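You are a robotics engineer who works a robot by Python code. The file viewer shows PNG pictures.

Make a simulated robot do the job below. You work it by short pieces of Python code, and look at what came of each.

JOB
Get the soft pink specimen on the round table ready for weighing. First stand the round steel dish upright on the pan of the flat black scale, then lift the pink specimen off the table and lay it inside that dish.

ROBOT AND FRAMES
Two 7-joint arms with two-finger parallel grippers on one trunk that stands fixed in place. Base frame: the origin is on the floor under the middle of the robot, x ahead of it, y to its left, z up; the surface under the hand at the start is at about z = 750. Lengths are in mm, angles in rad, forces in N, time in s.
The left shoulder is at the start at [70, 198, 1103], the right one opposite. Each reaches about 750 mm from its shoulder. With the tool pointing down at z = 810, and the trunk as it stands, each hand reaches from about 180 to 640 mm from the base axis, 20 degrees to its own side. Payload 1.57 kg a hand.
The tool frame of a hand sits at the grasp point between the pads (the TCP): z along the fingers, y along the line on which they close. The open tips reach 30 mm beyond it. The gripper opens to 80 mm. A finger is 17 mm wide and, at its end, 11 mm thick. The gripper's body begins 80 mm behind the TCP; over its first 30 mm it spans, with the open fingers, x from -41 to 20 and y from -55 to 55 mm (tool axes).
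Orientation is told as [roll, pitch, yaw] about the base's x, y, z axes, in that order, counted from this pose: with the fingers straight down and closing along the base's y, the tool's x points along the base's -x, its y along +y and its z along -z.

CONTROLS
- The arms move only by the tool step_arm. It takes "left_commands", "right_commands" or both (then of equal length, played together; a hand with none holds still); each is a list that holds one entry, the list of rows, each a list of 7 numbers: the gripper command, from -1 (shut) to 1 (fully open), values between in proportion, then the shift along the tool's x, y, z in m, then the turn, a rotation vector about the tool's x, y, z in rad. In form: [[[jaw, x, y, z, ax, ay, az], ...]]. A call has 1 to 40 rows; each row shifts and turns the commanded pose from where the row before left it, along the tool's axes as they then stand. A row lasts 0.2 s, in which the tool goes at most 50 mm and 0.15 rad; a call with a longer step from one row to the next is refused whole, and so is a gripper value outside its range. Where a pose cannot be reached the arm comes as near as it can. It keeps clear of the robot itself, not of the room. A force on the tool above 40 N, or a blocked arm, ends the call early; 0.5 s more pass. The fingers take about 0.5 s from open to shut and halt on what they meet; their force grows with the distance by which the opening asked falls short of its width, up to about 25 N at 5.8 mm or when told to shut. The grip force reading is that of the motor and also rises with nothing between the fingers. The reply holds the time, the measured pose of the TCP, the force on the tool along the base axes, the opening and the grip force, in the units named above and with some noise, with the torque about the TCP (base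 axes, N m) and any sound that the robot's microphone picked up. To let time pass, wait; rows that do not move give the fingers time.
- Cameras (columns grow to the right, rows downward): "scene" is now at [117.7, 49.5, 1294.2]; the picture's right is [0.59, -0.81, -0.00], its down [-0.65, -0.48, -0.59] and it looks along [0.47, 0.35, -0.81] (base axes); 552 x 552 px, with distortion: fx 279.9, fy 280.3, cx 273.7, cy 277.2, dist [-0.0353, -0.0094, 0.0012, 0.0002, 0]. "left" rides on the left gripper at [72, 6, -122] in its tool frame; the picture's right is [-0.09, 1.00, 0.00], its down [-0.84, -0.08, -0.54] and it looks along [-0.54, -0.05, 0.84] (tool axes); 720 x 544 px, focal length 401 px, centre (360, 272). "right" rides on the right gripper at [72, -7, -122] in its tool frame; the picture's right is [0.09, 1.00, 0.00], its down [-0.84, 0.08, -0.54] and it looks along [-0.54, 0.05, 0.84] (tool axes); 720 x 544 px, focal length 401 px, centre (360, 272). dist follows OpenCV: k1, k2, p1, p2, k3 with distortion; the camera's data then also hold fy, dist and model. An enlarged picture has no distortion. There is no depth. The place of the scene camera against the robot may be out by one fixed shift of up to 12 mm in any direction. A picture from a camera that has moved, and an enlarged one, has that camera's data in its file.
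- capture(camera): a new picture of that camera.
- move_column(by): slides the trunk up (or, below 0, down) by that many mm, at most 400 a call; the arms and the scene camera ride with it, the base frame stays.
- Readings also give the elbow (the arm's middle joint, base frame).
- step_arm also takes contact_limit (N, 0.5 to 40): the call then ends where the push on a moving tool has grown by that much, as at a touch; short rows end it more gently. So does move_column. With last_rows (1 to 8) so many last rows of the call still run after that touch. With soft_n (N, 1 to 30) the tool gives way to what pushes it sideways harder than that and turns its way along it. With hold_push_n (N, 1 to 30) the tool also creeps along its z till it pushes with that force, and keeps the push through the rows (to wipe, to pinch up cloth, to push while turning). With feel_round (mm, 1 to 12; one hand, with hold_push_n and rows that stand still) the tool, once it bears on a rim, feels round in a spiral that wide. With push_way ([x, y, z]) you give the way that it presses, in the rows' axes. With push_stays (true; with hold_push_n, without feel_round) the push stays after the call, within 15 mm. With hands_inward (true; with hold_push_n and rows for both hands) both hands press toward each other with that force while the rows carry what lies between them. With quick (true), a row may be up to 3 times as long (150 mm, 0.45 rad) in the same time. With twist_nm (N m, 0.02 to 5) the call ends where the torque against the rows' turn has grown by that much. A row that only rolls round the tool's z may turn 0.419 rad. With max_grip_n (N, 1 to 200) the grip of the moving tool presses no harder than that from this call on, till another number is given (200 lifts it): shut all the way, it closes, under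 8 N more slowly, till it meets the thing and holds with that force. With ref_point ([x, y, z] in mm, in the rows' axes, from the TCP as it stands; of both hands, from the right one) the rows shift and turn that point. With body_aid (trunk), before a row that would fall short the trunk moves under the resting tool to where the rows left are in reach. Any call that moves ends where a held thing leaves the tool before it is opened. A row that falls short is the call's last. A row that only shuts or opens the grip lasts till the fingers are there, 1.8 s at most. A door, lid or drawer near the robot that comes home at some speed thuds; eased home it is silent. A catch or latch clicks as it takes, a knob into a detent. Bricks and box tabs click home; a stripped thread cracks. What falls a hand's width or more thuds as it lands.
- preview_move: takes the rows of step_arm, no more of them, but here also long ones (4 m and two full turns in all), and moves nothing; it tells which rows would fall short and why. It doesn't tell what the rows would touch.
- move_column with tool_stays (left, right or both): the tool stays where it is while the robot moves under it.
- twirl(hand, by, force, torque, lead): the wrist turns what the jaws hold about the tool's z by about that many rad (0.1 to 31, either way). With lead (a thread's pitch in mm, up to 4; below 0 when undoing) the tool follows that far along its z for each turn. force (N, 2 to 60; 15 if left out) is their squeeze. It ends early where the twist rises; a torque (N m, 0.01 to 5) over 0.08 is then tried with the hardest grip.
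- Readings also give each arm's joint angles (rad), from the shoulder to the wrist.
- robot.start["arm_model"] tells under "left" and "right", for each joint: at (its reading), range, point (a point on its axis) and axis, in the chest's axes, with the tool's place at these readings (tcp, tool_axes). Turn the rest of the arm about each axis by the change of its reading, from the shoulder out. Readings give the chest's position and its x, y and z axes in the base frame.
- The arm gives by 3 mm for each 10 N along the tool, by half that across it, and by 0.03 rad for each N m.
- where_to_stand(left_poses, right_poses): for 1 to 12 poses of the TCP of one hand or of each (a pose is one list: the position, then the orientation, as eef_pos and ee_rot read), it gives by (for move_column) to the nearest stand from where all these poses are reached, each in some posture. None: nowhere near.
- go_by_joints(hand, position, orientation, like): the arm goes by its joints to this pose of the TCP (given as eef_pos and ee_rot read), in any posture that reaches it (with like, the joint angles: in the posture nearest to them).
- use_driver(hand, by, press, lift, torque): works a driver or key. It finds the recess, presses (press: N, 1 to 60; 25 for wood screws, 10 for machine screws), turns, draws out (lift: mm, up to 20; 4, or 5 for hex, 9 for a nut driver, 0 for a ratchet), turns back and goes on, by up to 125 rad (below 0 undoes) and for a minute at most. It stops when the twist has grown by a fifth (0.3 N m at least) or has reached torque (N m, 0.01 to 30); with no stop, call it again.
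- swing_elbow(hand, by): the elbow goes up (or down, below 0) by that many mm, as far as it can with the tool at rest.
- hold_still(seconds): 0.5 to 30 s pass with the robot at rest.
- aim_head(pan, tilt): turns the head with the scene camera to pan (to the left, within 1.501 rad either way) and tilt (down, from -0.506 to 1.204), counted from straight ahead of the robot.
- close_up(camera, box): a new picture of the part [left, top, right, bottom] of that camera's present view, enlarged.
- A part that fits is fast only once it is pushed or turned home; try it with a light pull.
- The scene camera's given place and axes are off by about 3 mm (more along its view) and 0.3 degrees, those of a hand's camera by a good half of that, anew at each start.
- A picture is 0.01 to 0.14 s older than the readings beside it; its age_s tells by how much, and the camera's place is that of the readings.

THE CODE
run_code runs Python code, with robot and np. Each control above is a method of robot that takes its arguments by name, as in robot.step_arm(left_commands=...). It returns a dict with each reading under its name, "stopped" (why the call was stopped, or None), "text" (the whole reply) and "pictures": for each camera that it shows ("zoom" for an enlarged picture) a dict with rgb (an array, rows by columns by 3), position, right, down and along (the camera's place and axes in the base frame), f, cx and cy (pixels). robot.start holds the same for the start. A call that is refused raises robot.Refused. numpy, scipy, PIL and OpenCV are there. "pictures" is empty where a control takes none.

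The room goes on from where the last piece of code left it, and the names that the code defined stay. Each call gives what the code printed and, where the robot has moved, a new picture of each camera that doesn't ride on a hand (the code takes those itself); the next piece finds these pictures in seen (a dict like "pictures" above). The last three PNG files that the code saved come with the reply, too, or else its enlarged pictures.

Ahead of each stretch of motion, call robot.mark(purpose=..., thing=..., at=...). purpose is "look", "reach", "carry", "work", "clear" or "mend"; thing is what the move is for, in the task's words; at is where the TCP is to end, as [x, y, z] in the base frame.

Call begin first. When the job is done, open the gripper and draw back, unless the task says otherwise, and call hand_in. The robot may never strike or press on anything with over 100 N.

Request:
begin()

```text
The code runs in /workdir/runs/start0.
time: 0.0
left_eef_pos: [341.9, 403.4, 1050.8]
left_ee_rot: [-0.003, 0.002, -0.001]
left_force: [-0.5, -1.2, 0.2]
left_torque: [-0.02, -0.02, -0.01]
left_gripper_width: 80.0
left_gripper_force: 0.0
left_joint angles: [0.62, 1.792, -0.152, 2.039, 1.965, -1.899, 0.449]
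left_elbow: [61.8, 442.9, 1159.4]
right_eef_pos: [417.2, 16.7, 1024.6]
right_ee_rot: [-0.001, 0.001, 0.001]
right_force: [-0.1, -0.3, 0.4]
right_torque: [-0.01, 0.03, 0.0]
right_gripper_width: 79.9
right_gripper_force: 0.0
right_joint angles: [1.852, 0.291, -1.508, 1.33, -1.34, 1.77, -2.07]
right_elbow: [306.0, -245.4, 1176.3]
trunk travel left (down, up): [-676.0, 264.0]
chest position: [2.2, 1.2, 1103.8]
chest axes: [[1.0, -0.0002, -0.0022], [0.0002, 1.0, -0.0013], [0.0022, 0.0013, 1.0]]
head pan, tilt: [0.635, 0.937]
at 0 s; pictures: scene
```

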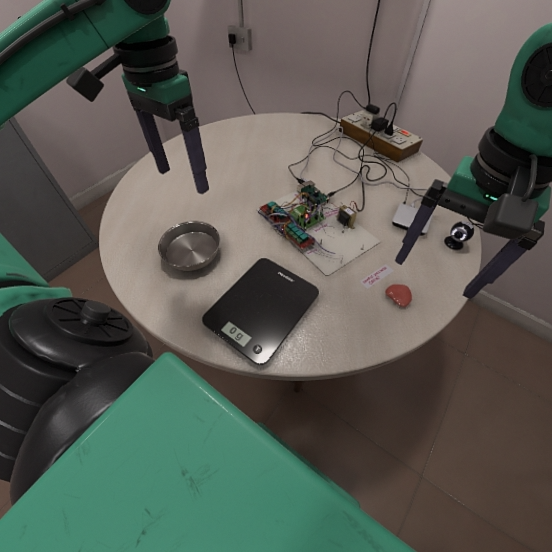

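```python
from PIL import Image
import json
print(robot.start.keys())
s=robot.start['pictures']['scene']
print({k:v for k,v in s.items() if k!='rgb'})
print(robot.start['arm_model'])
def save(p,n): Image.fromarray(p['rgb']).save(n)
z1=robot.close_up(camera='scene',box=[140,200,240,300])['pictures']['zoom'];save(z1,'z1.png')
z2=robot.close_up(camera='scene',box=[190,240,330,380])['pictures']['zoom'];save(z2,'z2.png')
z3=robot.close_up(camera='scene',box=[350,240,440,330])['pictures']['zoom'];save(z3,'z3.png')
print({k:v for k,v in z1.items() if k!='rgb'}, z1['rgb'].shape)
```

```text
dict_keys(['stopped', 'text', 'time', 'left_eef_pos', 'left_ee_rot', 'left_force', 'left_torque', 'left_gripper_width', 'left_gripper_force', 'left_joint angles', 'left_elbow', 'right_eef_pos', 'right_ee_rot', 'right_force', 'right_torque', 'right_gripper_width', 'right_gripper_force', 'right_joint angles', 'right_elbow', 'trunk travel left (down, up)', 'chest position', 'chest axes', 'head pan, tilt', 'pictures', 'arm_model'])
{'position': array([ 117.7,   49.5, 1294.2]), 'right': array([ 5.931e-01, -8.051e-01, -3.000e-04]), 'down': array([-0.6503, -0.4789, -0.5897]), 'along': array([ 0.4746,  0.3499, -0.8076]), 'f': 279.9, 'cx': 273.7, 'cy': 277.2, 'fy': 280.3, 'dist': array([-0.0353, -0.0094,  0.0012,  0.0002,  0.    ]), 'model': 'radial', 'age_s': 0.016}
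{'left': {'at': [0.61924, 1.79333, -0.15237, 2.03854, 1.96542, -1.89927, 0.44785], 'range': [[-1.15192, 2.96706], [-0.40143, 2.56563], [-2.56563, 2.56563], [0.03491, 2.51327], [-2.86234, 2.86234], [-2.00713, 2.00713], [-3.00197, 3.00197]], 'point': [[67.5, 132.1, 0.6], [67.5, 196.9, 0.7], [57.9, 270.0, 14.3], [60.2, 441.4, 58.5], [145.9, 428.6, 98.3], [336.0, 400.8, 161.5], [336.2, 400.9, 106.5]], 'axis': [[0.0, -1.0, -0.0013], [0.8131, -0.0008, 0.5822], [0.1285, -0.9751, -0.1807], [0.4379, 0.2193, -0.8719], [-0.8521, 0.4103, -0.3248], [-0.4329, -0.9014, -0.0031], [-0.0035, -0.0017, 1.0]], 'slides': [False, False, False, False, False, False, False], 'tcp': [336.7, 401.2, -48.5], 'tool_axes': [[-1.0, -0.0002, -0.0035], [-0.0002, 1.0, 0.0017], [0.0035, 0.0017, -1.0]]}, 'right': {'at': [1.85197, 0.29147, -1.50814, 1.33012, -1.34006, 1.77046, -2.07066], 'range': [[-1.15192, 2.96706], [-0.40143, 2.56563], [-2.56563, 2.56563], [0.03491, 2.51327], [-2.86234, 2.86234], [-2.00713, 2.00713], [-3.00197, 3.00197]], 'point': [[67.5, -135.0, 0.3], [67.5, -199.8, 0.2], [136.5, -221.4, 20.2], [304.5, -245.1, 70.9], [370.4, -180.8, 95.6], [411.1, 13.5, 134.5], [411.3, 13.6, 79.5]], 'axis': [[0.0, -1.0, -0.0013], [0.2796, 0.0013, -0.9601], [0.9197, -0.2876, 0.2674], [-0.2963, -0.0613, 0.9531], [0.4696, 0.8597, 0.2012], [-0.8774, 0.4797, -0.002], [0.0032, 0.0017, -1.0]], 'slides': [False, False, False, False, False, False, False], 'tcp': [411.8, 13.8, -75.5], 'tool_axes': [[-1.0, 0.0005, -0.0032], [0.0005, 1.0, 0.0017], [0.0032, 0.0017, -1.0]]}}
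{'position': array([ 117.7,   49.5, 1294.2]), 'right': array([ 5.931e-01, -8.051e-01, -3.000e-04]), 'down': array([-0.6503, -0.4789, -0.5897]), 'along': array([ 0.4746,  0.3499, -0.8076]), 'f': 1518.8, 'cx': 734.9, 'cy': 425.9, 'age_s': 0.016} (552, 552, 3)
at 0 s; pictures: z1.png, z2.png, z3.png
```

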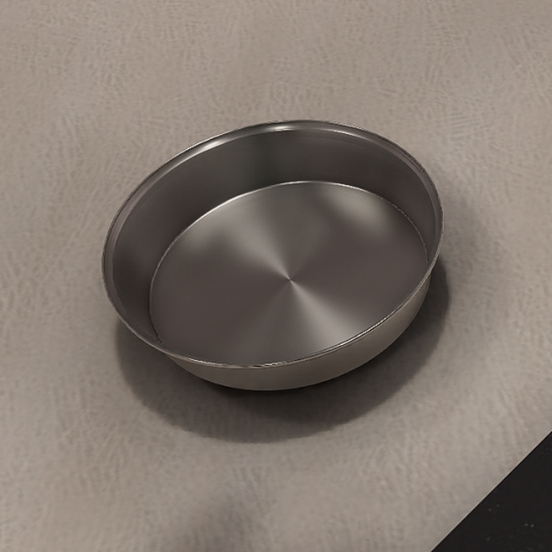

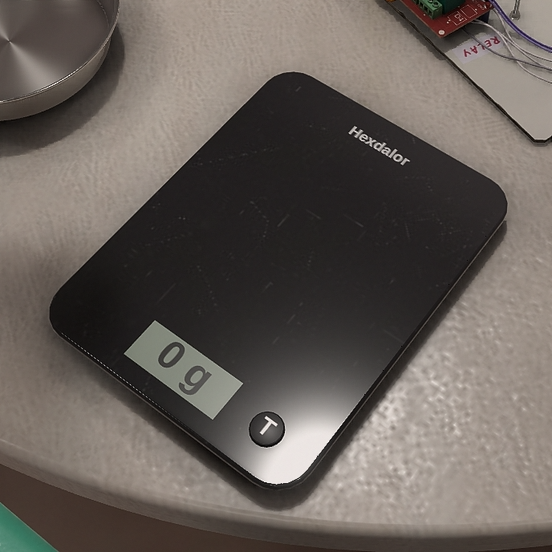

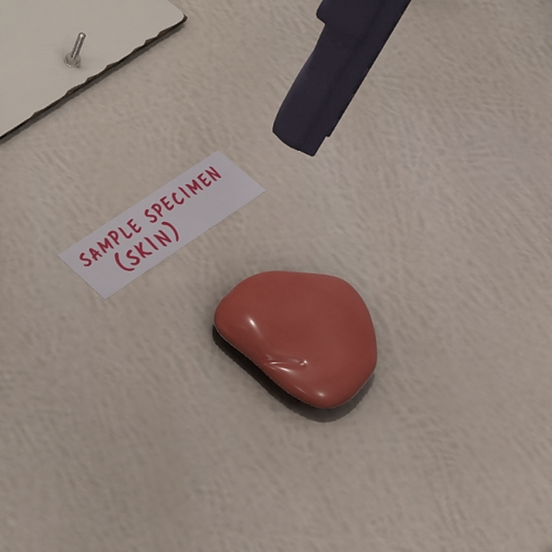

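```python
L0=robot.capture(camera='left')['pictures']['left'];save(L0,'L0.png')
R0=robot.capture(camera='right')['pictures']['right'];save(R0,'R0.png')
for p in (L0,R0): print({k:v for k,v in p.items() if k!='rgb'})
z4=robot.close_up(camera='scene',box=[90,80,500,400])['pictures']['zoom'];save(z4,'z4.png')
```

```text
{'position': array([ 269.6,  412.3, 1174.2]), 'right': array([ 9.400e-02,  9.955e-01, -8.000e-04]), 'down': array([ 0.8375, -0.0786,  0.5406]), 'along': array([ 0.5382, -0.0515, -0.8413]), 'f': 401.4, 'cx': 360.0, 'cy': 272.0, 'age_s': 0.038}
{'position': array([ 343.6,    9.4, 1145.3]), 'right': array([-0.092 ,  0.9957, -0.0013]), 'down': array([0.8372, 0.0781, 0.5412]), 'along': array([ 0.5391,  0.0486, -0.8409]), 'f': 401.4, 'cx': 360.0, 'cy': 272.0, 'age_s': 0.033}
at 0 s; pictures: L0.png, R0.png, z4.png
```

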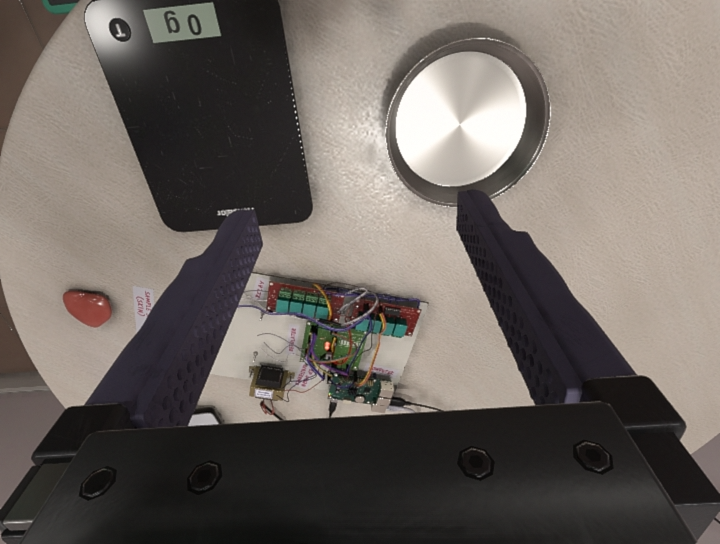

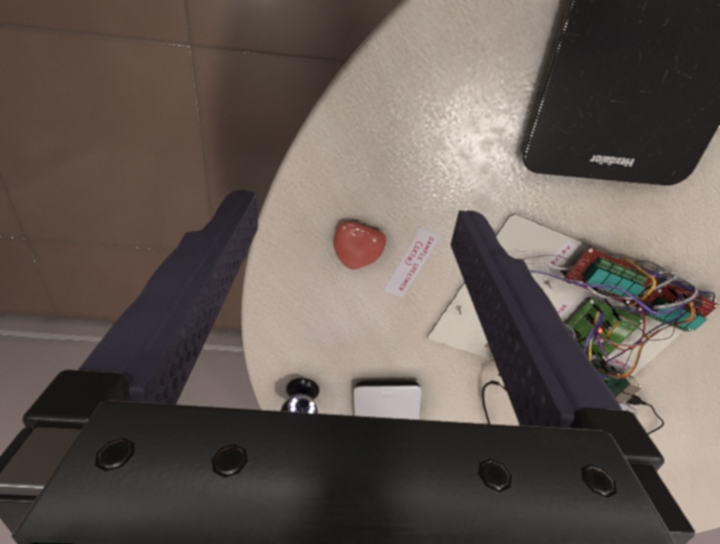

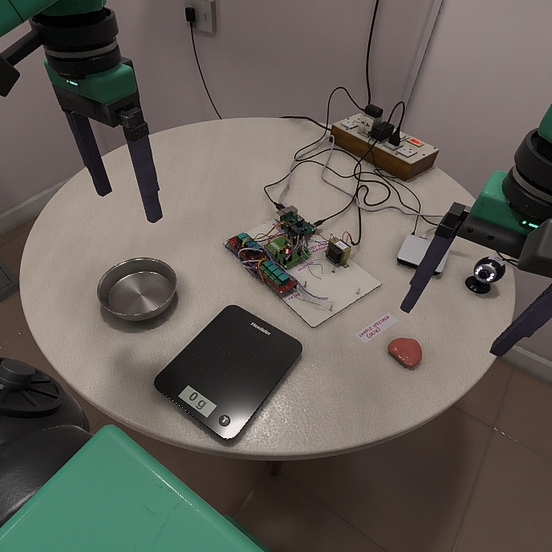

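```python
def ray(p,u,v):
    d=np.array(p['right'])*(u-p['cx'])/p['f']+np.array(p['down'])*(v-p['cy'])/p.get('fy',p['f'])+np.array(p['along'])
    return np.array(p['position'],float),d/np.linalg.norm(d)
def onz(p,u,v,z):
    o,d=ray(p,u,v);return o+d*(z-o[2])/d[2]
def proj(p,X):
    X=np.atleast_2d(X)-p['position']
    w=X@p['along']
    return np.c_[p['cx']+p['f']*(X@p['right'])/w,p['cy']+p.get('fy',p['f'])*(X@p['down'])/w]
def tri(obs):
    A=np.zeros((3,3));b=np.zeros(3);rs=[]
    for p,u,v in obs:
        o,d=ray(p,u,v);M=np.eye(3)-np.outer(d,d);A+=M;b+=M@o;rs.append((o,M))
    X=np.linalg.solve(A,b)
    return X.round(1),[round(float(np.linalg.norm(M@(X-o))),1) for o,M in rs]
l1=robot.close_up(camera='left',box=[365,20,570,225])['pictures']['zoom'];save(l1,'l1.png')
l2=robot.close_up(camera='left',box=[45,250,175,360])['pictures']['zoom'];save(l2,'l2.png')
r1=robot.close_up(camera='right',box=[320,195,450,305])['pictures']['zoom'];save(r1,'r1.png')
for p in (l1,l2,r1): print(p['rgb'].shape,p['f'],p['cx'],p['cy'])
```

```text
(544, 720, 3) 1065.2 74.7 668.7
(544, 720, 3) 1985.1 1596.4 108.8
(544, 720, 3) 1985.1 236.4 380.8
at 0 s; pictures: l1.png, l2.png, r1.png
```

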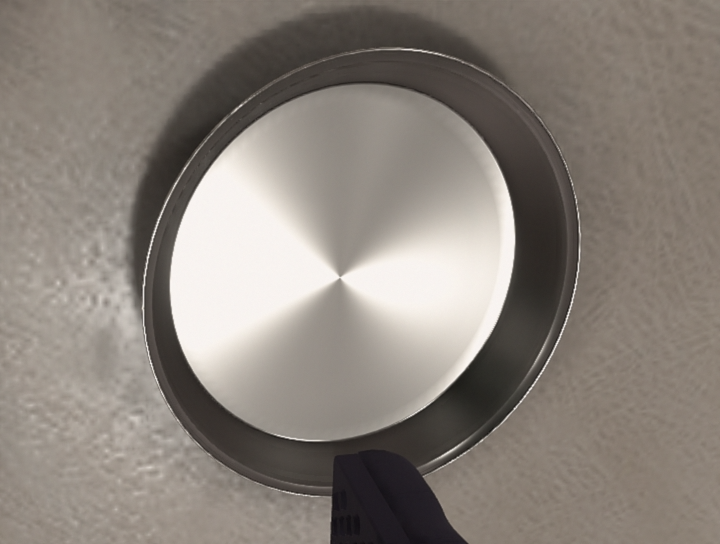

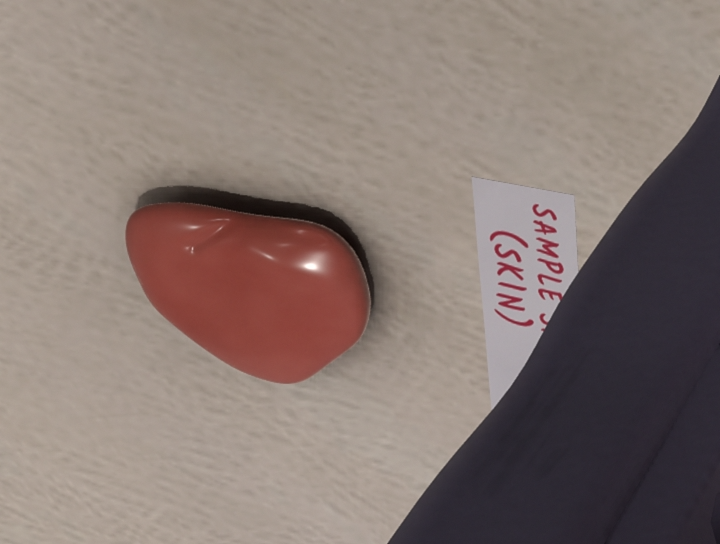

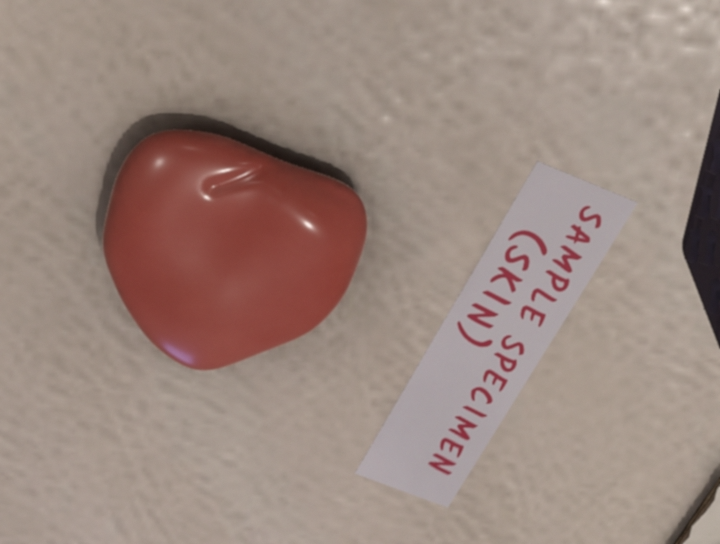

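```python
print('label c1',tri([(l2,472,178),(r1,538,161),(z3,105,298)]))
print('label c1 LR',tri([(l2,472,178),(r1,538,161)]))
print('label c2',tri([(l2,574,194),(r1,637,205),(z3,59,255)]))
print('label c2 LR',tri([(l2,574,194),(r1,637,205)]))
print('label c3',tri([(r1,356,472),(z3,266,190)]))
print('label c4',tri([(r1,448,507),(z3,218,151)]))
print('dish centre',tri([(l1,340,277),(z1,290,280)]))
print('spec pit',tri([(l2,189,250),(r1,211,189),(z3,304,362)]))
from scipy.optimize import least_squares
rimL=[(392,47),(300,66),(232,110),(178,176),(150,250),(143,310),(158,385),(200,447),(260,485),(320,496),(440,468),(510,410),(560,330),(580,240),(565,160),(520,92),(460,58)]
rimS=[(102,265),(115,215),(155,170),(220,134),(300,120),(370,133),(420,165),(443,220),(430,272),(385,320),(320,355),(250,367),(180,358),(130,328),(108,295)]
botL=[(365,83),(280,103),(210,163),(175,240),(171,300),(195,372),(245,422),(315,441),(400,422),(470,360),(508,285),(514,215),(487,142),(430,96)]
botS=[(150,295),(165,255),(200,217),(250,191),(310,181),(370,193),(410,222),(427,258)]
def circ(P):
    A=np.c_[2*P[:,:2],np.ones(len(P))];b=(P[:,:2]**2).sum(1);c=np.linalg.lstsq(A,b,rcond=None)[0];r=np.sqrt(c[2]+c[0]**2+c[1]**2)
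    return c[:2].round(1),round(r,1),round(float(np.std(np.linalg.norm(P[:,:2]-c[:2],axis=1))),2)
for z in (750,755,760,770,775,780,785,790,795):
    print(z,'rim',circ(np.array([onz(l1,u,v,z) for u,v in rimL])),circ(np.array([onz(z1,u,v,z) for u,v in rimS])),'bot',circ(np.array([onz(l1,u,v,z) for u,v in botL])),circ(np.array([onz(z1,u,v,z) for u,v in botS])))
l3=robot.close_up(camera='left',box=[60,0,340,245])['pictures']['zoom'];save(l3,'l3.png')
r3=robot.close_up(camera='right',box=[500,0,720,200])['pictures']['zoom'];save(r3,'r3.png')
```

```text
label c1 (array([535.9,  91.5, 750.7]), [2.0, 3.2, 4.9])
label c1 LR (array([534.1,  93.5, 750. ]), [0.7, 0.7])
label c2 (array([544.4, 115.4, 750. ]), [2.4, 3.0, 5.1])
label c2 LR (array([542.5, 117.5, 749.4]), [0.2, 0.2])
label c3 (array([593.7,  58.2, 788.2]), [0.4, 0.4])
label c4 (array([603.5,  80.5, 785.3]), [0.2, 0.2])
dish centre (array([374.1, 501.5, 757.9]), [3.1, 3.1])
spec pit (array([543. ,  19.3, 763.6]), [1.9, 3.5, 5.2])
750 rim (array([380.7, 511.2]), np.float64(83.2), 0.42) (array([396.7, 534.7]), np.float64(81.8), 0.39) bot (array([372.9, 504.2]), np.float64(65.4), 0.43) (array([381.6, 508.4]), np.float64(65.0), 0.38)
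755 rim (array([379.4, 510. ]), np.float64(82.2), 0.42) (array([394.1, 530.2]), np.float64(81.1), 0.39) bot (array([371.7, 503.2]), np.float64(64.6), 0.42) (array([379.2, 504.2]), np.float64(64.4), 0.38)
760 rim (array([378.1, 508.8]), np.float64(81.3), 0.41) (array([391.6, 525.8]), np.float64(80.3), 0.38) bot (array([370.4, 502.1]), np.float64(63.8), 0.42) (array([376.8, 500. ]), np.float64(63.8), 0.38)
770 rim (array([375.5, 506.5]), np.float64(79.3), 0.4) (array([386.4, 516.9]), np.float64(78.8), 0.38) bot (array([368. , 499.9]), np.float64(62.3), 0.41) (array([371.9, 491.5]), np.float64(62.6), 0.37)
775 rim (array([374.2, 505.3]), np.float64(78.3), 0.4) (array([383.9, 512.4]), np.float64(78.1), 0.37) bot (array([366.8, 498.8]), np.float64(61.5), 0.4) (array([369.5, 487.3]), np.float64(62.0), 0.37)
780 rim (array([372.9, 504.2]), np.float64(77.3), 0.39) (array([381.3, 507.9]), np.float64(77.3), 0.37) bot (array([365.6, 497.7]), np.float64(60.7), 0.4) (array([367.1, 483.1]), np.float64(61.4), 0.36)
785 rim (array([371.6, 503. ]), np.float64(76.4), 0.39) (array([378.7, 503.5]), np.float64(76.6), 0.37) bot (array([364.4, 496.7]), np.float64(60.0), 0.39) (array([364.6, 478.9]), np.float64(60.8), 0.36)
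790 rim (array([370.3, 501.8]), np.float64(75.4), 0.38) (array([376.2, 499. ]), np.float64(75.8), 0.36) bot (array([363.1, 495.6]), np.float64(59.2), 0.39) (array([362.2, 474.7]), np.float64(60.2), 0.36)
795 rim (array([368.9, 500.7]), np.float64(74.4), 0.38) (array([373.6, 494.6]), np.float64(75.1), 0.36) bot (array([361.9, 494.5]), np.float64(58.4), 0.38) (array([359.8, 470.4]), np.float64(59.6), 0.35)
at 0 s; pictures: l3.png, r3.png
```

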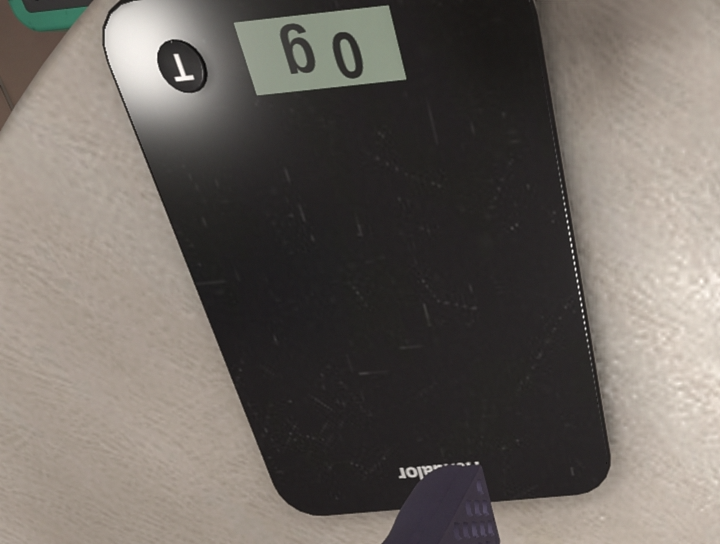

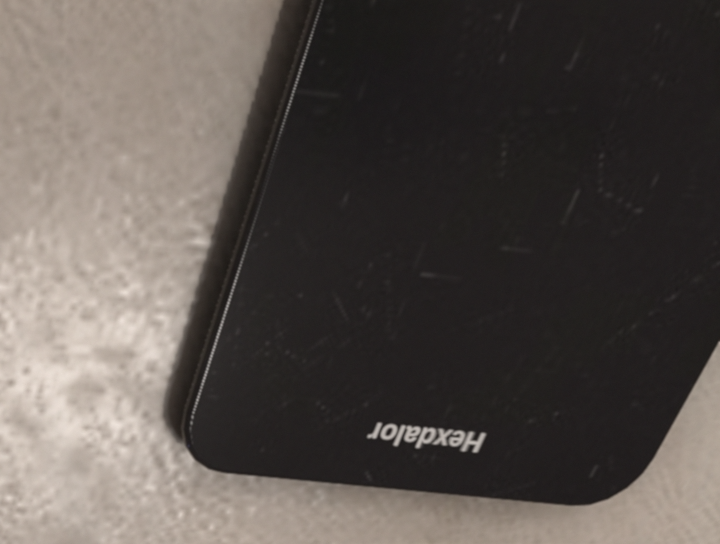

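```python
print('scratch',tri([(l3,360,373),(r3,422,274)]))
print('scratch2',tri([(l3,400,348),(r3,501,249)]))
print('r',tri([(l3,400,478),(r3,368,437)]))
print('dots',tri([(l3,474,308),(r3,640,210)]))
for n,a,b in [('lab1',(l2,472,178,750),(z3,105,298,750)),('lab2',(l2,574,194,750),(z3,59,255,750)),('dish',(l1,340,277,752),(z1,290,280,752)),('T',(l3,182,66,768),(z2,267,429,768)),('d1',(l3,257,95,767),(z2,243,382,767)),('d2',(l3,406,79,767),(z2,155,320,767)),('d3',(l3,389,6,767),(z2,123,354,767)),('d4',(l3,234,22,767),(z2,213,419,767))]:
    A=onz(*a);B=onz(*b);print(n,A.round(1),B.round(1),(B-A).round(1))
for z in (767,):
    print('scale L',[onz(l3,u,v,z).round(0).tolist() for u,v in [(105,50),(190,272),(277,490),(320,515),(575,493),(610,460),(578,270),(538,10)]])
    print('scale S',[onz(z2,u,v,z).round(0).tolist() for u,v in [(55,298),(270,80),(305,74),(497,183),(503,218),(300,475),(262,482),(55,332)]])
    print('scale R',[onz(r3,u,v,z).round(0).tolist() for u,v in [(320,0),(191,425),(220,471),(580,505),(645,470),(720,340)]])
import cv2
def blob(p):
    a=p['rgb'].astype(int);m=((a[...,0]-a[...,1]>45)&(a[...,0]>70)).astype(np.uint8)
    m=cv2.morphologyEx(m,cv2.MORPH_OPEN,np.ones((7,7)))
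    c=max(cv2.findContours(m,cv2.RETR_EXTERNAL,cv2.CHAIN_APPROX_NONE)[0],key=cv2.contourArea)[:,0]
    return c
import matplotlib
```

```text
scratch (array([387.6, 234.3, 766.2]), [0.0, 0.0])
scratch2 (array([378. , 256.3, 766.2]), [0.1, 0.1])
r (array([440.9, 238. , 766.9]), [0.3, 0.3])
dots (array([363.3, 294.4, 766.3]), [0.1, 0.1])
lab1 [534.9  93.3 750. ] [541.2  88.5 750. ] [ 6.2 -4.8  0. ]
lab2 [542.3 117.8 750. ] [549.3 112.2 750. ] [ 6.9 -5.6  0. ]
dish [372.5 503.8 752. ] [380.1 505.7 752. ] [7.5 1.9 0. ]
T [261.4 203.6 768. ] [267.3 199.1 768. ] [ 5.9 -4.4  0. ]
d1 [273.7 228.6 767. ] [280. 225. 767.] [ 6.3 -3.6  0. ]
d2 [273.9 289.1 767. ] [279.7 285.2 767. ] [ 5.8 -3.9  0. ]
d3 [249.9 289.4 767. ] [255.  285.5 767. ] [ 5.  -3.9  0. ]
d4 [249.3 228.9 767. ] [255.5 224.6 767. ] [ 6.2 -4.3  0. ]
scale L [[253.0, 176.0, 767.0], [336.0, 174.0, 767.0], [442.0, 175.0, 767.0], [457.0, 192.0, 767.0], [457.0, 323.0, 767.0], [441.0, 344.0, 767.0], [351.0, 344.0, 767.0], [257.0, 345.0, 767.0]]
scale S [[257.0, 338.0, 767.0], [447.0, 339.0, 767.0], [463.0, 324.0, 767.0], [464.0, 184.0, 767.0], [445.0, 169.0, 767.0], [259.0, 172.0, 767.0], [245.0, 185.0, 767.0], [243.0, 323.0, 767.0]]
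scale R [[319.0, 173.0, 767.0], [442.0, 175.0, 767.0], [457.0, 190.0, 767.0], [457.0, 324.0, 767.0], [443.0, 340.0, 767.0], [398.0, 341.0, 767.0]]
Traceback (most recent call last):
  File "code5", line 18, in <module>
    import matplotlib
ModuleNotFoundError: No module named 'matplotlib'
at 0 s; pictures: none, as the robot has not moved
```

```python
def top(p,z,cx,cy,half=50,sc=6):
    # top view: up = +x, right = -y
    n=2*half*sc
    j,i=np.meshgrid(np.arange(n),np.arange(n))
    X=np.c_[(cx+half-i.ravel()/sc),(cy+half-j.ravel()/sc),np.full(n*n,z)]
    uv=proj(p,X).astype(np.float32)
    return cv2.remap(p['rgb'],uv[:,0].reshape(n,n),uv[:,1].reshape(n,n),cv2.INTER_LINEAR)
ims=[]
for p in (r1,l2,z3):
    c=blob(p);P=np.array([onz(p,u,v,758) for u,v in c])[:,:2]
    M=cv2.moments(P.astype(np.float32));print('centroid',M['m10']/M['m00'],M['m01']/M['m00'],P.min(0),P.max(0))
    if p is r1:
        PS=P
        for a in range(-90,91,10):
            d=np.array([-np.sin(np.radians(a)),np.cos(np.radians(a))]);e=np.array([d[1],-d[0]]);t=P@d
            print(a,round(np.ptp(t),1),'offs',round((P[t.argmax()]-P.mean(0))@e,1),round((P[t.argmin()]-P.mean(0))@e,1))
    ims.append(top(p,758,550,25,50,4))
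Image.fromarray(np.hstack(ims)).save('top.png')
```

```text
centroid 558.1288936701609 26.734867437627013 [530.09683337  -0.57205655] [589.28329775  56.55088522]
-90 59.2 offs 4.7 11.2
-80 60.2 offs 5.8 11.0
-70 60.2 offs 11.1 5.8
-60 59.1 offs 2.1 3.4
-50 59.6 offs -2.3 -1.1
-40 59.3 offs -0.3 -5.8
-30 58.3 offs -0.6 -6.7
-20 57.1 offs -1.1 -6.9
-10 56.2 offs -3.0 -6.3
0 57.1 offs -6.7 -1.9
10 58.0 offs -5.2 -0.3
20 58.1 offs -2.0 -0.0
30 58.3 offs 2.7 1.6
40 58.8 offs 5.6 7.3
50 58.8 offs 8.8 6.7
60 58.2 offs 13.0 8.6
70 56.8 offs 13.5 4.9
80 57.7 offs -8.3 1.0
90 59.2 offs -11.2 -4.7
centroid 559.5003049185507 26.616657278231056 [531.21955048  -1.64424112] [590.96096966  57.50872337]
centroid 565.8593639577542 21.430868109637554 [537.54526499  -6.04144937] [597.18377984  51.53109065]
at 0 s; pictures: top.png
```

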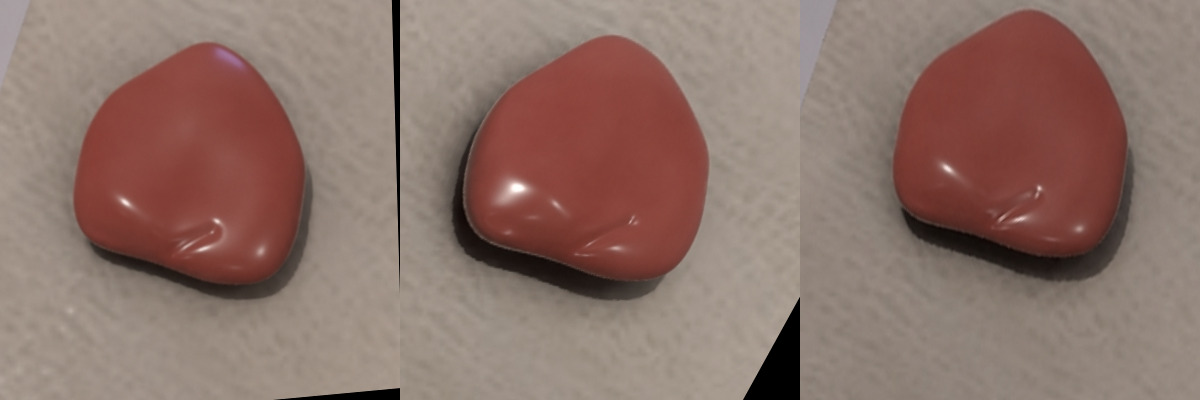

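```python
l4=robot.close_up(camera='left',box=[470,100,570,190])['pictures']['zoom']
z5=robot.close_up(camera='scene',box=[150,212,230,285])['pictures']['zoom']
save(l4,'l4.png')
Image.fromarray(z5['rgb']).resize((1104,1104),Image.LANCZOS).save('z5.png')
for yaw,pitch in [(-0.19,0),(-0.19,-0.1),(-0.19,-0.17)]:
    print(yaw,pitch,robot.where_to_stand(right_poses=[[556,27,782,0,pitch,yaw]])['text'])
for yaw,pitch in [(-0.19,0),(-0.19,-0.17),(0.3,-0.17),(0.6,-0.17),(0.6,-0.1)]:
    print(yaw,pitch,robot.where_to_stand(right_poses=[[367,259,802,0,pitch,yaw]])['text'])
```

```text
-0.19 0 by: None
-0.19 -0.1 by: -100.0
-0.19 -0.17 by: -100.0
-0.19 0 by: None
-0.19 -0.17 by: None
0.3 -0.17 by: None
0.6 -0.17 by: None
0.6 -0.1 by: None
at 0 s; pictures: scene, l4.png, z5.png
```

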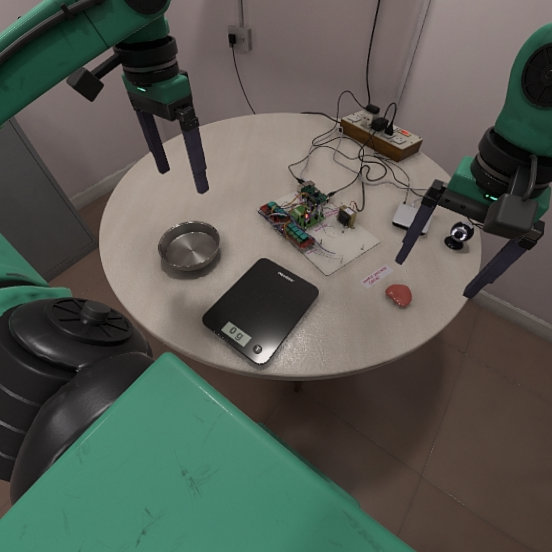

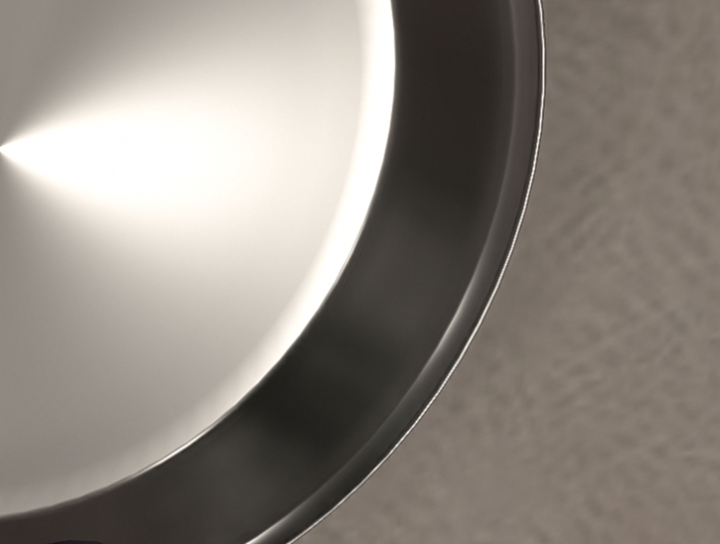

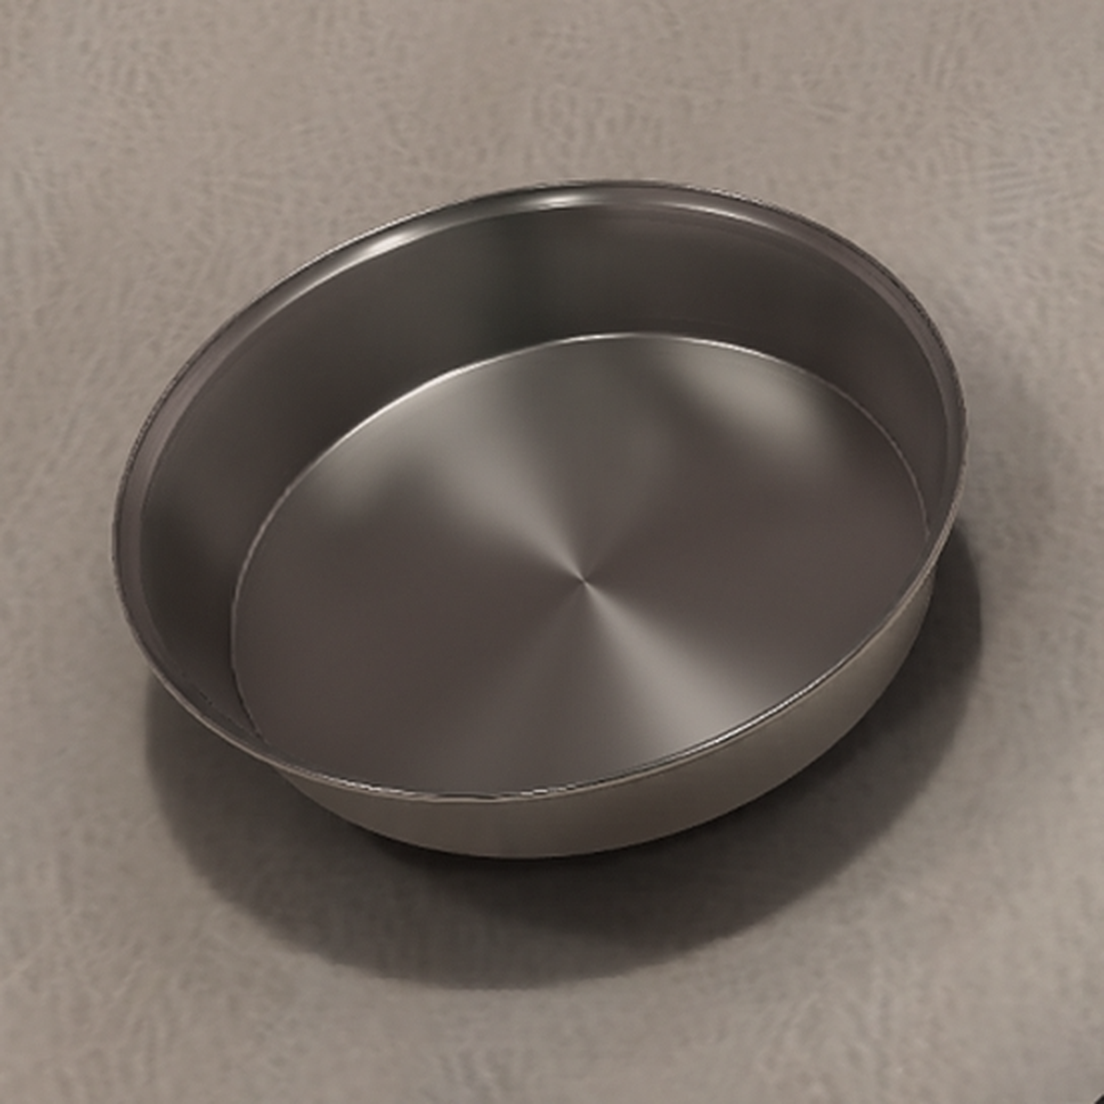

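```python
from scipy.spatial.transform import Rotation as Ro, Slerp
R00=np.diag([-1.,1,-1])
def RM(rpy): return Ro.from_euler('xyz',rpy).as_matrix()@R00
def RPY(R): return Ro.from_matrix(R@R00).as_euler('xyz')
def rows_from(p0,R0_,seq):
    rows=[];p=np.array(p0,float);R=R0_
    for q,Q,j in seq:
        d=R.T@(np.array(q,float)-p)/1000;w=Ro.from_matrix(R.T@Q).as_rotvec()
        rows.append([float(j),*map(float,d),*map(float,w)]);p=np.array(q,float);R=Q
    return rows
st=robot.start
def pv(hand,poses,st=st):
    rows=rows_from(st[hand+'_eef_pos'],RM(st[hand+'_ee_rot']),[(p[:3],RM(p[3:]),1) for p in poses])
    return robot.preview_move(**{hand+'_commands':[rows]})['text']
for P in ([556,27,782,0,0,-0.19],[556,27,782,0,-0.1,-0.19],[556,27,782,0,-0.17,-0.19],[367,259,802,0,0,-0.19],[372,428,790,0.27,0,0],[367,183,806,0.27,0,0],[372,580,790,-0.27,0,0],[367,335,806,-0.27,0,0],[318,558,790,-0.27,0,0.785],[296,504,790,-0.27,0,1.57],[296,504,790,0.27,0,-1.57]):
    print('L',P,robot.where_to_stand(left_poses=[P])['text'],'|',pv('left',[P]))
for P in ([556,27,782,0,-0.2,-0.19],[556,27,782,0,-0.35,0.4],[367,259,802,0,-0.35,0.9],[367,259,802,0,-0.5,0.9]):
    print('R',P,robot.where_to_stand(right_poses=[P])['text'],'|',pv('right',[P]))
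```

```text
L [556, 27, 782, 0, 0, -0.19] by: None | left hand would fall short: row 1 (row 1: joint 1, 2 at its end (1 is at the shoulder); short by 149.0 mm and 0.052 rad; the last pose is in reach with the trunk moved by 50.0 mm; with body_aid the robot looks for a place from which the rows are in reach)
L [556, 27, 782, 0, -0.1, -0.19] by: -200.0 | left hand would fall short: row 1 (row 1: joint 1, 2 at its end (1 is at the shoulder); short by 137.0 mm and 0.052 rad; the last pose is in reach with the trunk moved by -150.0 mm; with body_aid the robot looks for a place from which the rows are in reach)
L [556, 27, 782, 0, -0.17, -0.19] by: 0.0 | left hand would fall short: row 1 (row 1: joint 1, 2 at its end (1 is at the shoulder); short by 129.0 mm and 0.07 rad; another posture of the arm reaches the last pose; with body_aid the robot looks for a place from which the rows are in reach)
L [367, 259, 802, 0, 0, -0.19] by: 0.0 | every row is in reach
L [372, 428, 790, 0.27, 0, 0] by: 0.0 | every row is in reach
L [367, 183, 806, 0.27, 0, 0] by: 0.0 | every row is in reach
L [372, 580, 790, -0.27, 0, 0] by: None | every row is in reach
L [367, 335, 806, -0.27, 0, 0] by: 0.0 | every row is in reach
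L [318, 558, 790, -0.27, 0, 0.785] by: -100.0 | every row is in reach
L [296, 504, 790, -0.27, 0, 1.57] by: 0.0 | every row is in reach
L [296, 504, 790, 0.27, 0, -1.57] by: 0.0 | every row is in reach
R [556, 27, 782, 0, -0.2, -0.19] by: -100.0 | every row is in reach
R [556, 27, 782, 0, -0.35, 0.4] by: -100.0 | every row is in reach
R [367, 259, 802, 0, -0.35, 0.9] by: -100.0 | every row is in reach
R [367, 259, 802, 0, -0.5, 0.9] by: -100.0 | every row is in reach
at 0 s; pictures: scene
```

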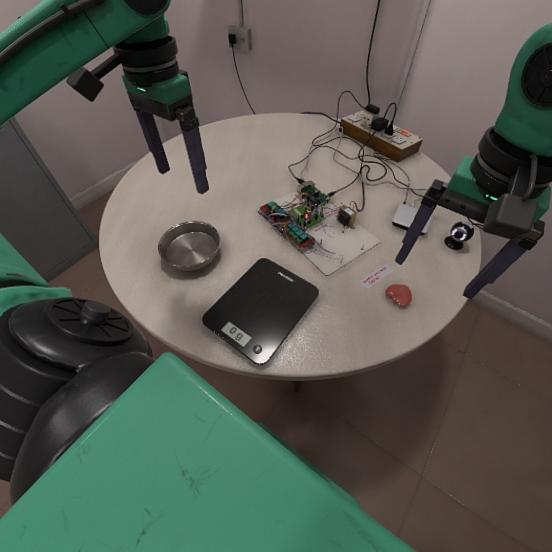

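```python
for pitch in (0,-0.1,-0.17,-0.25,-0.3):
    print('R grasp',pitch,pv('right',[[540,30,860,0,pitch,-0.19],[556,27,782,0,pitch,-0.19]]))
    for yaw in (0.3,0.6,0.9):
        print('   ',yaw,pv('right',[[540,30,860,0,pitch,-0.19],[556,27,782,0,pitch,-0.19],[540,30,870,0,pitch,-0.19],[364,255,870,0,pitch,yaw],[364,255,802,0,pitch,yaw]]))
# wall profile
knee=[(515,0),(514,80),(506,170),(484,250),(450,320),(400,390),(340,460),(280,516)]
rim4=[(542,0),(545,80),(538,170),(516,250),(484,320),(440,390),(385,460),(325,520)]
bot4=[(391,0),(395,80),(385,170),(350,260),(300,333),(230,403),(150,460),(60,502)]
for z in (751,752,753,774,776,778,780,782,784):
    out=[]
    for pts in (bot4,knee,rim4):
        r=np.linalg.norm(np.array([onz(l4,u,v,z) for u,v in pts])[:,:2]-[372.5,503.8],axis=1);out.append((round(r.mean(),1),round(r.std(),2)))
    print(z,out)
kneeS=np.array([(141,590),(150,500),(195,405),(280,312),(400,243),(570,205),(720,218),(850,283),(930,380),(944,470)])/2
rimS2=np.array([(111,560),(135,450),(200,345),(300,260),(430,202),(600,179),(750,200),(880,270),(950,360),(967,440),(935,570),(840,680),(680,763),(480,801),(300,780),(170,690)])/2
for z in (776,779,782,785):
    print(z,circ(np.array([onz(z5,u,v,z) for u,v in kneeS])),circ(np.array([onz(z5,u,v,z) for u,v in rimS2])),onz(z5,585/2,580/2,752))
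```

```text
R grasp 0 right hand would fall short: row 2 (row 2: joint 4 at its end (1 is at the shoulder); short by 18.0 mm and 0.0 rad; another posture of the arm reaches the last pose; with body_aid the robot looks for a place from which the rows are in reach)
    0.3 right hand would fall short: row 2, 4, 5 (row 2: joint 4 at its end (1 is at the shoulder); short by 18.0 mm and 0.0 rad; no clear posture reaches the last pose from here; it does with the tool turned by [0.227, -0.122, 0.0] rad about the base axes; with body_aid the robot looks for a place from which the rows are in reach)
    0.6 right hand would fall short: row 2, 4, 5 (row 2: joint 4 at its end (1 is at the shoulder); short by 18.0 mm and 0.0 rad; no clear posture reaches the last pose from here; it does with the tool turned by [0.262, -0.052, 0.0] rad about the base axes; with body_aid the robot looks for a place from which the rows are in reach)
    0.9 right hand would fall short: row 2, 4, 5 (row 2: joint 4 at its end (1 is at the shoulder); short by 18.0 mm and 0.0 rad; no clear posture reaches the last pose from here; it does with the tool turned by [0.262, 0.035, 0.0] rad about the base axes; with body_aid the robot looks for a place from which the rows are in reach)
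R grasp -0.1 every row is in reach
    0.3 right hand would fall short: row 4, 5 (row 4: joint 2 at its end (1 is at the shoulder); short by 68.0 mm and 0.122 rad; no clear posture reaches the last pose from here; it does with the tool turned by [0.244, 0.07, 0.035] rad about the base axes; with body_aid the robot looks for a place from which the rows are in reach)
    0.6 right hand would fall short: row 4, 5 (row 4: joint 2 at its end (1 is at the shoulder); short by 59.0 mm and 0.175 rad; no clear posture reaches the last pose from here; it does with the tool turned by [0.209, 0.14, 0.035] rad about the base axes; with body_aid the robot looks for a place from which the rows are in reach)
    0.9 right hand would fall short: row 4, 5 (row 4: the arm would meet the robot's body; short by 52.0 mm and 0.209 rad; no clear posture reaches the last pose from here; it does with the tool turned by [0.262, 0.035, 0.017] rad about the base axes; with body_aid the robot looks for a place from which the rows are in reach)
R grasp -0.17 every row is in reach
    0.3 right hand would fall short: row 4, 5 (row 4: the arm would meet the robot's body; short by 55.0 mm and 0.105 rad; no clear posture reaches the last pose from here; it does with the tool turned by [0.244, 0.07, 0.052] rad about the base axes; with body_aid the robot looks for a place from which the rows are in reach)
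    0.6 right hand would fall short: row 4, 5 (row 4: the arm would meet the robot's body; short by 38.0 mm and 0.105 rad; no clear posture reaches the last pose from here; it does with the tool turned by [0.209, 0.14, 0.052] rad about the base axes; with body_aid the robot looks for a place from which the rows are in reach)
    0.9 right hand would fall short: row 4, 5 (row 4: joint 2 at its end (1 is at the shoulder); short by 28.0 mm and 0.122 rad; no clear posture reaches the last pose from here; it does with the tool turned by [0.262, 0.035, 0.035] rad about the base axes; with body_aid the robot looks for a place from which the rows are in reach)
R grasp -0.25 every row is in reach
    0.3 right hand would fall short: row 4, 5 (row 4: the arm would meet the robot's body; short by 41.0 mm and 0.07 rad; no clear posture reaches the last pose from here; it does with the tool turned by [0.244, 0.07, 0.07] rad about the base axes; with body_aid the robot looks for a place from which the rows are in reach)
    0.6 right hand would fall short: row 4, 5 (row 4: joint 2 at its end (1 is at the shoulder); short by 20.0 mm and 0.052 rad; no clear posture reaches the last pose from here; it does with the tool turned by [0.209, 0.14, 0.07] rad about the base axes; with body_aid the robot looks for a place from which the rows are in reach)
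    0.9 right hand would fall short: row 5 (row 5: the arm would meet the robot's body; short by 68.0 mm and 0.017 rad; another posture of the arm reaches the last pose; with body_aid the robot looks for a place from which the rows are in reach)
R grasp -0.3 every row is in reach
    0.3 right hand would fall short: row 4, 5 (row 4: the arm would meet the robot's body; short by 37.0 mm and 0.07 rad; no clear posture reaches the last pose from here; it does with the tool turned by [0.244, 0.07, 0.07] rad about the base axes; with body_aid the robot looks for a place from which the rows are in reach)
    0.6 right hand would fall short: row 4, 5 (row 4: joint 2 at its end (1 is at the shoulder); short by 10.0 mm and 0.035 rad; no clear posture reaches the last pose from here; it does with the tool turned by [0.209, 0.14, 0.07] rad about the base axes; with body_aid the robot looks for a place from which the rows are in reach)
    0.9 right hand would fall short: row 5 (row 5: the arm would meet the robot's body; short by 22.0 mm and 0.0 rad; another posture of the arm reaches the last pose; with body_aid the robot looks for a place from which the rows are in reach)
751 [(np.float64(65.3), np.float64(0.55)), (np.float64(86.9), np.float64(1.43)), (np.float64(92.5), np.float64(2.07))]
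752 [(np.float64(64.9), np.float64(0.57)), (np.float64(86.4), np.float64(1.37)), (np.float64(92.0), np.float64(2.02))]
753 [(np.float64(64.4), np.float64(0.59)), (np.float64(85.9), np.float64(1.32)), (np.float64(91.5), np.float64(1.96))]
774 [(np.float64(55.8), np.float64(1.71)), (np.float64(76.0), np.float64(0.38)), (np.float64(81.3), np.float64(0.71))]
776 [(np.float64(55.0), np.float64(1.85)), (np.float64(75.1), np.float64(0.41)), (np.float64(80.4), np.float64(0.59))]
778 [(np.float64(54.1), np.float64(1.99)), (np.float64(74.2), np.float64(0.48)), (np.float64(79.4), np.float64(0.47))]
780 [(np.float64(53.3), np.float64(2.13)), (np.float64(73.2), np.float64(0.58)), (np.float64(78.5), np.float64(0.36))]
782 [(np.float64(52.5), np.float64(2.28)), (np.float64(72.3), np.float64(0.69)), (np.float64(77.5), np.float64(0.28))]
784 [(np.float64(51.7), np.float64(2.43)), (np.float64(71.4), np.float64(0.81)), (np.float64(76.6), np.float64(0.24))]
776 (array([382.1, 509.9]), np.float64(72.9), 0.8) (array([383.2, 511.6]), np.float64(78.5), 0.97) [380.45173987 505.75000784 752.        ]
779 (array([380.6, 507.2]), np.float64(72.5), 0.79) (array([381.7, 508.9]), np.float64(78.1), 0.97) [380.45173987 505.75000784 752.        ]
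782 (array([379.1, 504.6]), np.float64(72.1), 0.79) (array([380.1, 506.2]), np.float64(77.6), 0.96) [380.45173987 505.75000784 752.        ]
785 (array([377.5, 501.9]), np.float64(71.6), 0.79) (array([378.6, 503.5]), np.float64(77.2), 0.95) [380.45173987 505.75000784 752.        ]
at 0 s; pictures: scene
```

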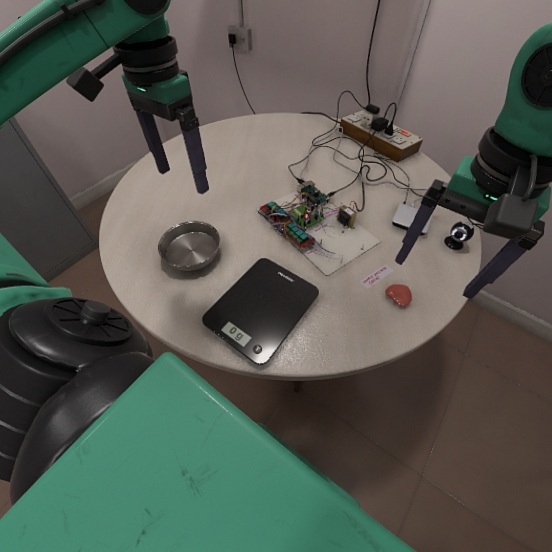

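```python
AM=robot.start['arm_model']
def fk(hand,q,st=robot.start):
    m=AM[hand];R=np.eye(3);t=np.zeros(3);pts=[]
    for i in range(7):
        a=np.array(m['axis'][i]);p=np.array(m['point'][i]);pts.append(R@p+t)
        Ri=Ro.from_rotvec(a/np.linalg.norm(a)*(q[i]-m['at'][i])).as_matrix()
        t=R@(p-Ri@p)+t;R=R@Ri
    C=np.array(st['chest axes']).T;c=np.array(st['chest position'])
    return C@(R@np.array(m['tcp'])+t)+c, C@R@np.array(m['tool_axes']).T, np.array(pts)@C.T+c
def ik(hand,P,q0,ez=None,w=0.01):
    lo,hi=np.array(AM[hand]['range']).T;Rt=RM(P[3:])
    def f(q):
        p,R,pts=fk(hand,q)
        return np.r_[(p-P[:3])/100,Ro.from_matrix(Rt.T@R).as_rotvec()*3,w*(q-q0),0 if ez is None else (pts[3][2]-ez)/1000]
    s=least_squares(f,np.clip(q0,lo+.02,hi-.02),bounds=(lo+.01,hi-.01));p,R,pts=fk(hand,s.x)
    return s.x.round(3),round(float(np.linalg.norm(p-P[:3])),1),pts[3].round(0)
q0=np.array(st['left_joint angles']);print(fk('left',q0)[0])
path=[[372.5,410,843,.3,0,0],[372.5,426.4,790.7,.3,0,0],[370,300,850,.3,0,0],[367,182,807,.3,0,0],[367,165,865,.3,0,0],[550,28,850,0,-.1,-.19],[553,27,782,0,-.1,-.19],[364,259,870,0,-.1,-.19],[364,259,802,0,-.1,-.19],[350,330,950,0,0,0]]
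for ez in (1080,1030,980):
    q=np.array([1.0,1.1,-0.9,1.9,1.5,-1.6,0.5]);print(ez)
    for i,P in enumerate(path):
        q,e,el=ik('left',np.array(P,float),q,ez if i==0 else None);print('  ',q,e,el)
print(pv('right',[[370,-190,1025,0,0,0]]))
```

```text
[ 339.1538452   401.95654933 1054.11534348]
1080
   [ 0.643  1.564 -0.911  2.185  1.169 -1.54   0.666] 0.2 [  98.  448. 1095.]
   [ 0.561  1.52  -0.99   2.079  1.061 -1.399  0.656] 0.0 [ 102.  446. 1082.]
   [ 0.733  1.28  -0.952  2.345  1.112 -1.832  0.968] 0.0 [ 144.  431. 1046.]
   [ 0.771  0.844 -1.172  2.261  0.936 -1.989  1.248] 0.0 [207. 368. 979.]
   [ 1.135  0.858 -1.316  2.324  1.257 -1.997  1.398] 0.0 [ 239.  369. 1033.]
   [ 1.297  0.247 -1.356  1.316  1.202 -1.575  0.837] 0.0 [ 311.  233. 1043.]
   [ 1.202  0.197 -1.428  1.187  1.139 -1.427  0.796] 0.0 [ 305.  220. 1018.]
   [ 1.241  1.518 -1.367  2.471  1.392 -1.434  0.772] 0.0 [ 110.  446. 1096.]
   [ 1.097  1.467 -1.502  2.398  1.161 -1.268  0.799] 0.0 [ 118.  444. 1081.]
   [ 1.404  1.633 -1.185  2.329  1.73  -1.722  0.71 ] 0.0 [  81.  449. 1113.]
1030
   [-0.104  1.287 -0.055  2.169  0.993 -1.762  0.559] 0.0 [  90.  437. 1030.]
   [-0.138  1.242 -0.156  2.058  0.88  -1.62   0.519] 0.0 [  85.  433. 1016.]
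   [ 0.382  1.109 -0.57   2.331  0.966 -1.997  0.877] 0.0 [138. 415. 997.]
   [ 0.756  0.838 -1.157  2.26   0.927 -1.997  1.242] 0.0 [206. 367. 976.]
   [ 1.135  0.858 -1.316  2.324  1.257 -1.997  1.398] 0.0 [ 239.  369. 1033.]
   [ 1.297  0.247 -1.356  1.316  1.202 -1.575  0.837] 0.0 [ 311.  233. 1043.]
   [ 1.202  0.197 -1.428  1.187  1.139 -1.427  0.796] 0.0 [ 305.  220. 1018.]
   [ 1.241  1.518 -1.367  2.471  1.392 -1.434  0.772] 0.0 [ 110.  446. 1096.]
   [ 1.097  1.467 -1.502  2.398  1.161 -1.268  0.799] 0.0 [ 118.  444. 1081.]
   [ 1.404  1.633 -1.185  2.329  1.73  -1.722  0.71 ] 0.0 [  81.  449. 1113.]
980
   [-0.051  1.06  -0.016  2.148  0.821 -1.923  0.439] 0.0 [ 91. 416. 980.]
   [-0.126  1.038 -0.07   2.037  0.731 -1.754  0.399] 0.0 [ 81. 412. 973.]
   [ 0.382  1.108 -0.57   2.331  0.966 -1.997  0.877] 0.0 [138. 415. 997.]
   [ 0.756  0.838 -1.157  2.26   0.927 -1.997  1.242] 0.0 [206. 367. 976.]
   [ 1.135  0.858 -1.316  2.324  1.257 -1.997  1.398] 0.0 [ 239.  369. 1033.]
   [ 1.297  0.247 -1.356  1.316  1.202 -1.575  0.837] 0.0 [ 311.  233. 1043.]
   [ 1.202  0.197 -1.428  1.187  1.139 -1.427  0.796] 0.0 [ 305.  220. 1018.]
   [ 1.241  1.518 -1.367  2.471  1.392 -1.434  0.772] 0.0 [ 110.  446. 1096.]
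   [ 1.097  1.467 -1.502  2.398  1.161 -1.268  0.799] 0.0 [ 118.  444. 1081.]
   [ 1.404  1.633 -1.185  2.329  1.73  -1.722  0.71 ] 0.0 [  81.  449. 1113.]
every row is in reach
at 0 s; pictures: scene
```

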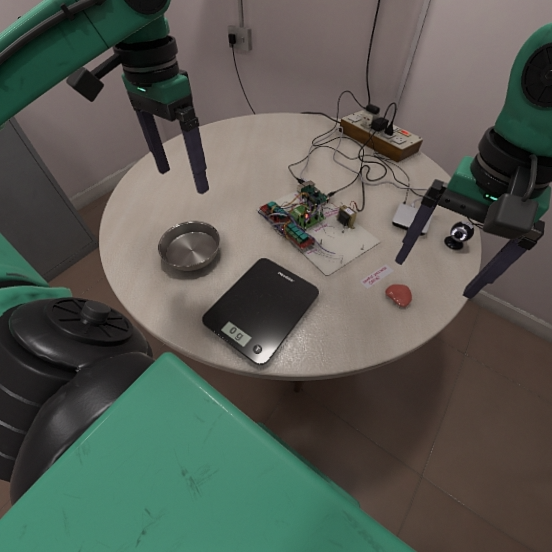

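```python
def pv2(lp,rp,st):
    rp=rp+[rp[-1]]*(len(lp)-len(rp))
    a=rows_from(st['left_eef_pos'],RM(st['left_ee_rot']),[(p[:3],RM(p[3:]),1) for p in lp])
    b=rows_from(st['right_eef_pos'],RM(st['right_ee_rot']),[(p[:3],RM(p[3:]),1) for p in rp])
    return robot.preview_move(left_commands=[a],right_commands=[b])['text']
RP=[[380,-190,1025,0,0,0]]
print(pv2(path,RP,st))
print(pv2(path[:5],RP,st))
print(pv2(path[:7],RP,st))
```

```text
every row is in reach
every row is in reach
every row is in reach
at 0 s; pictures: scene
```

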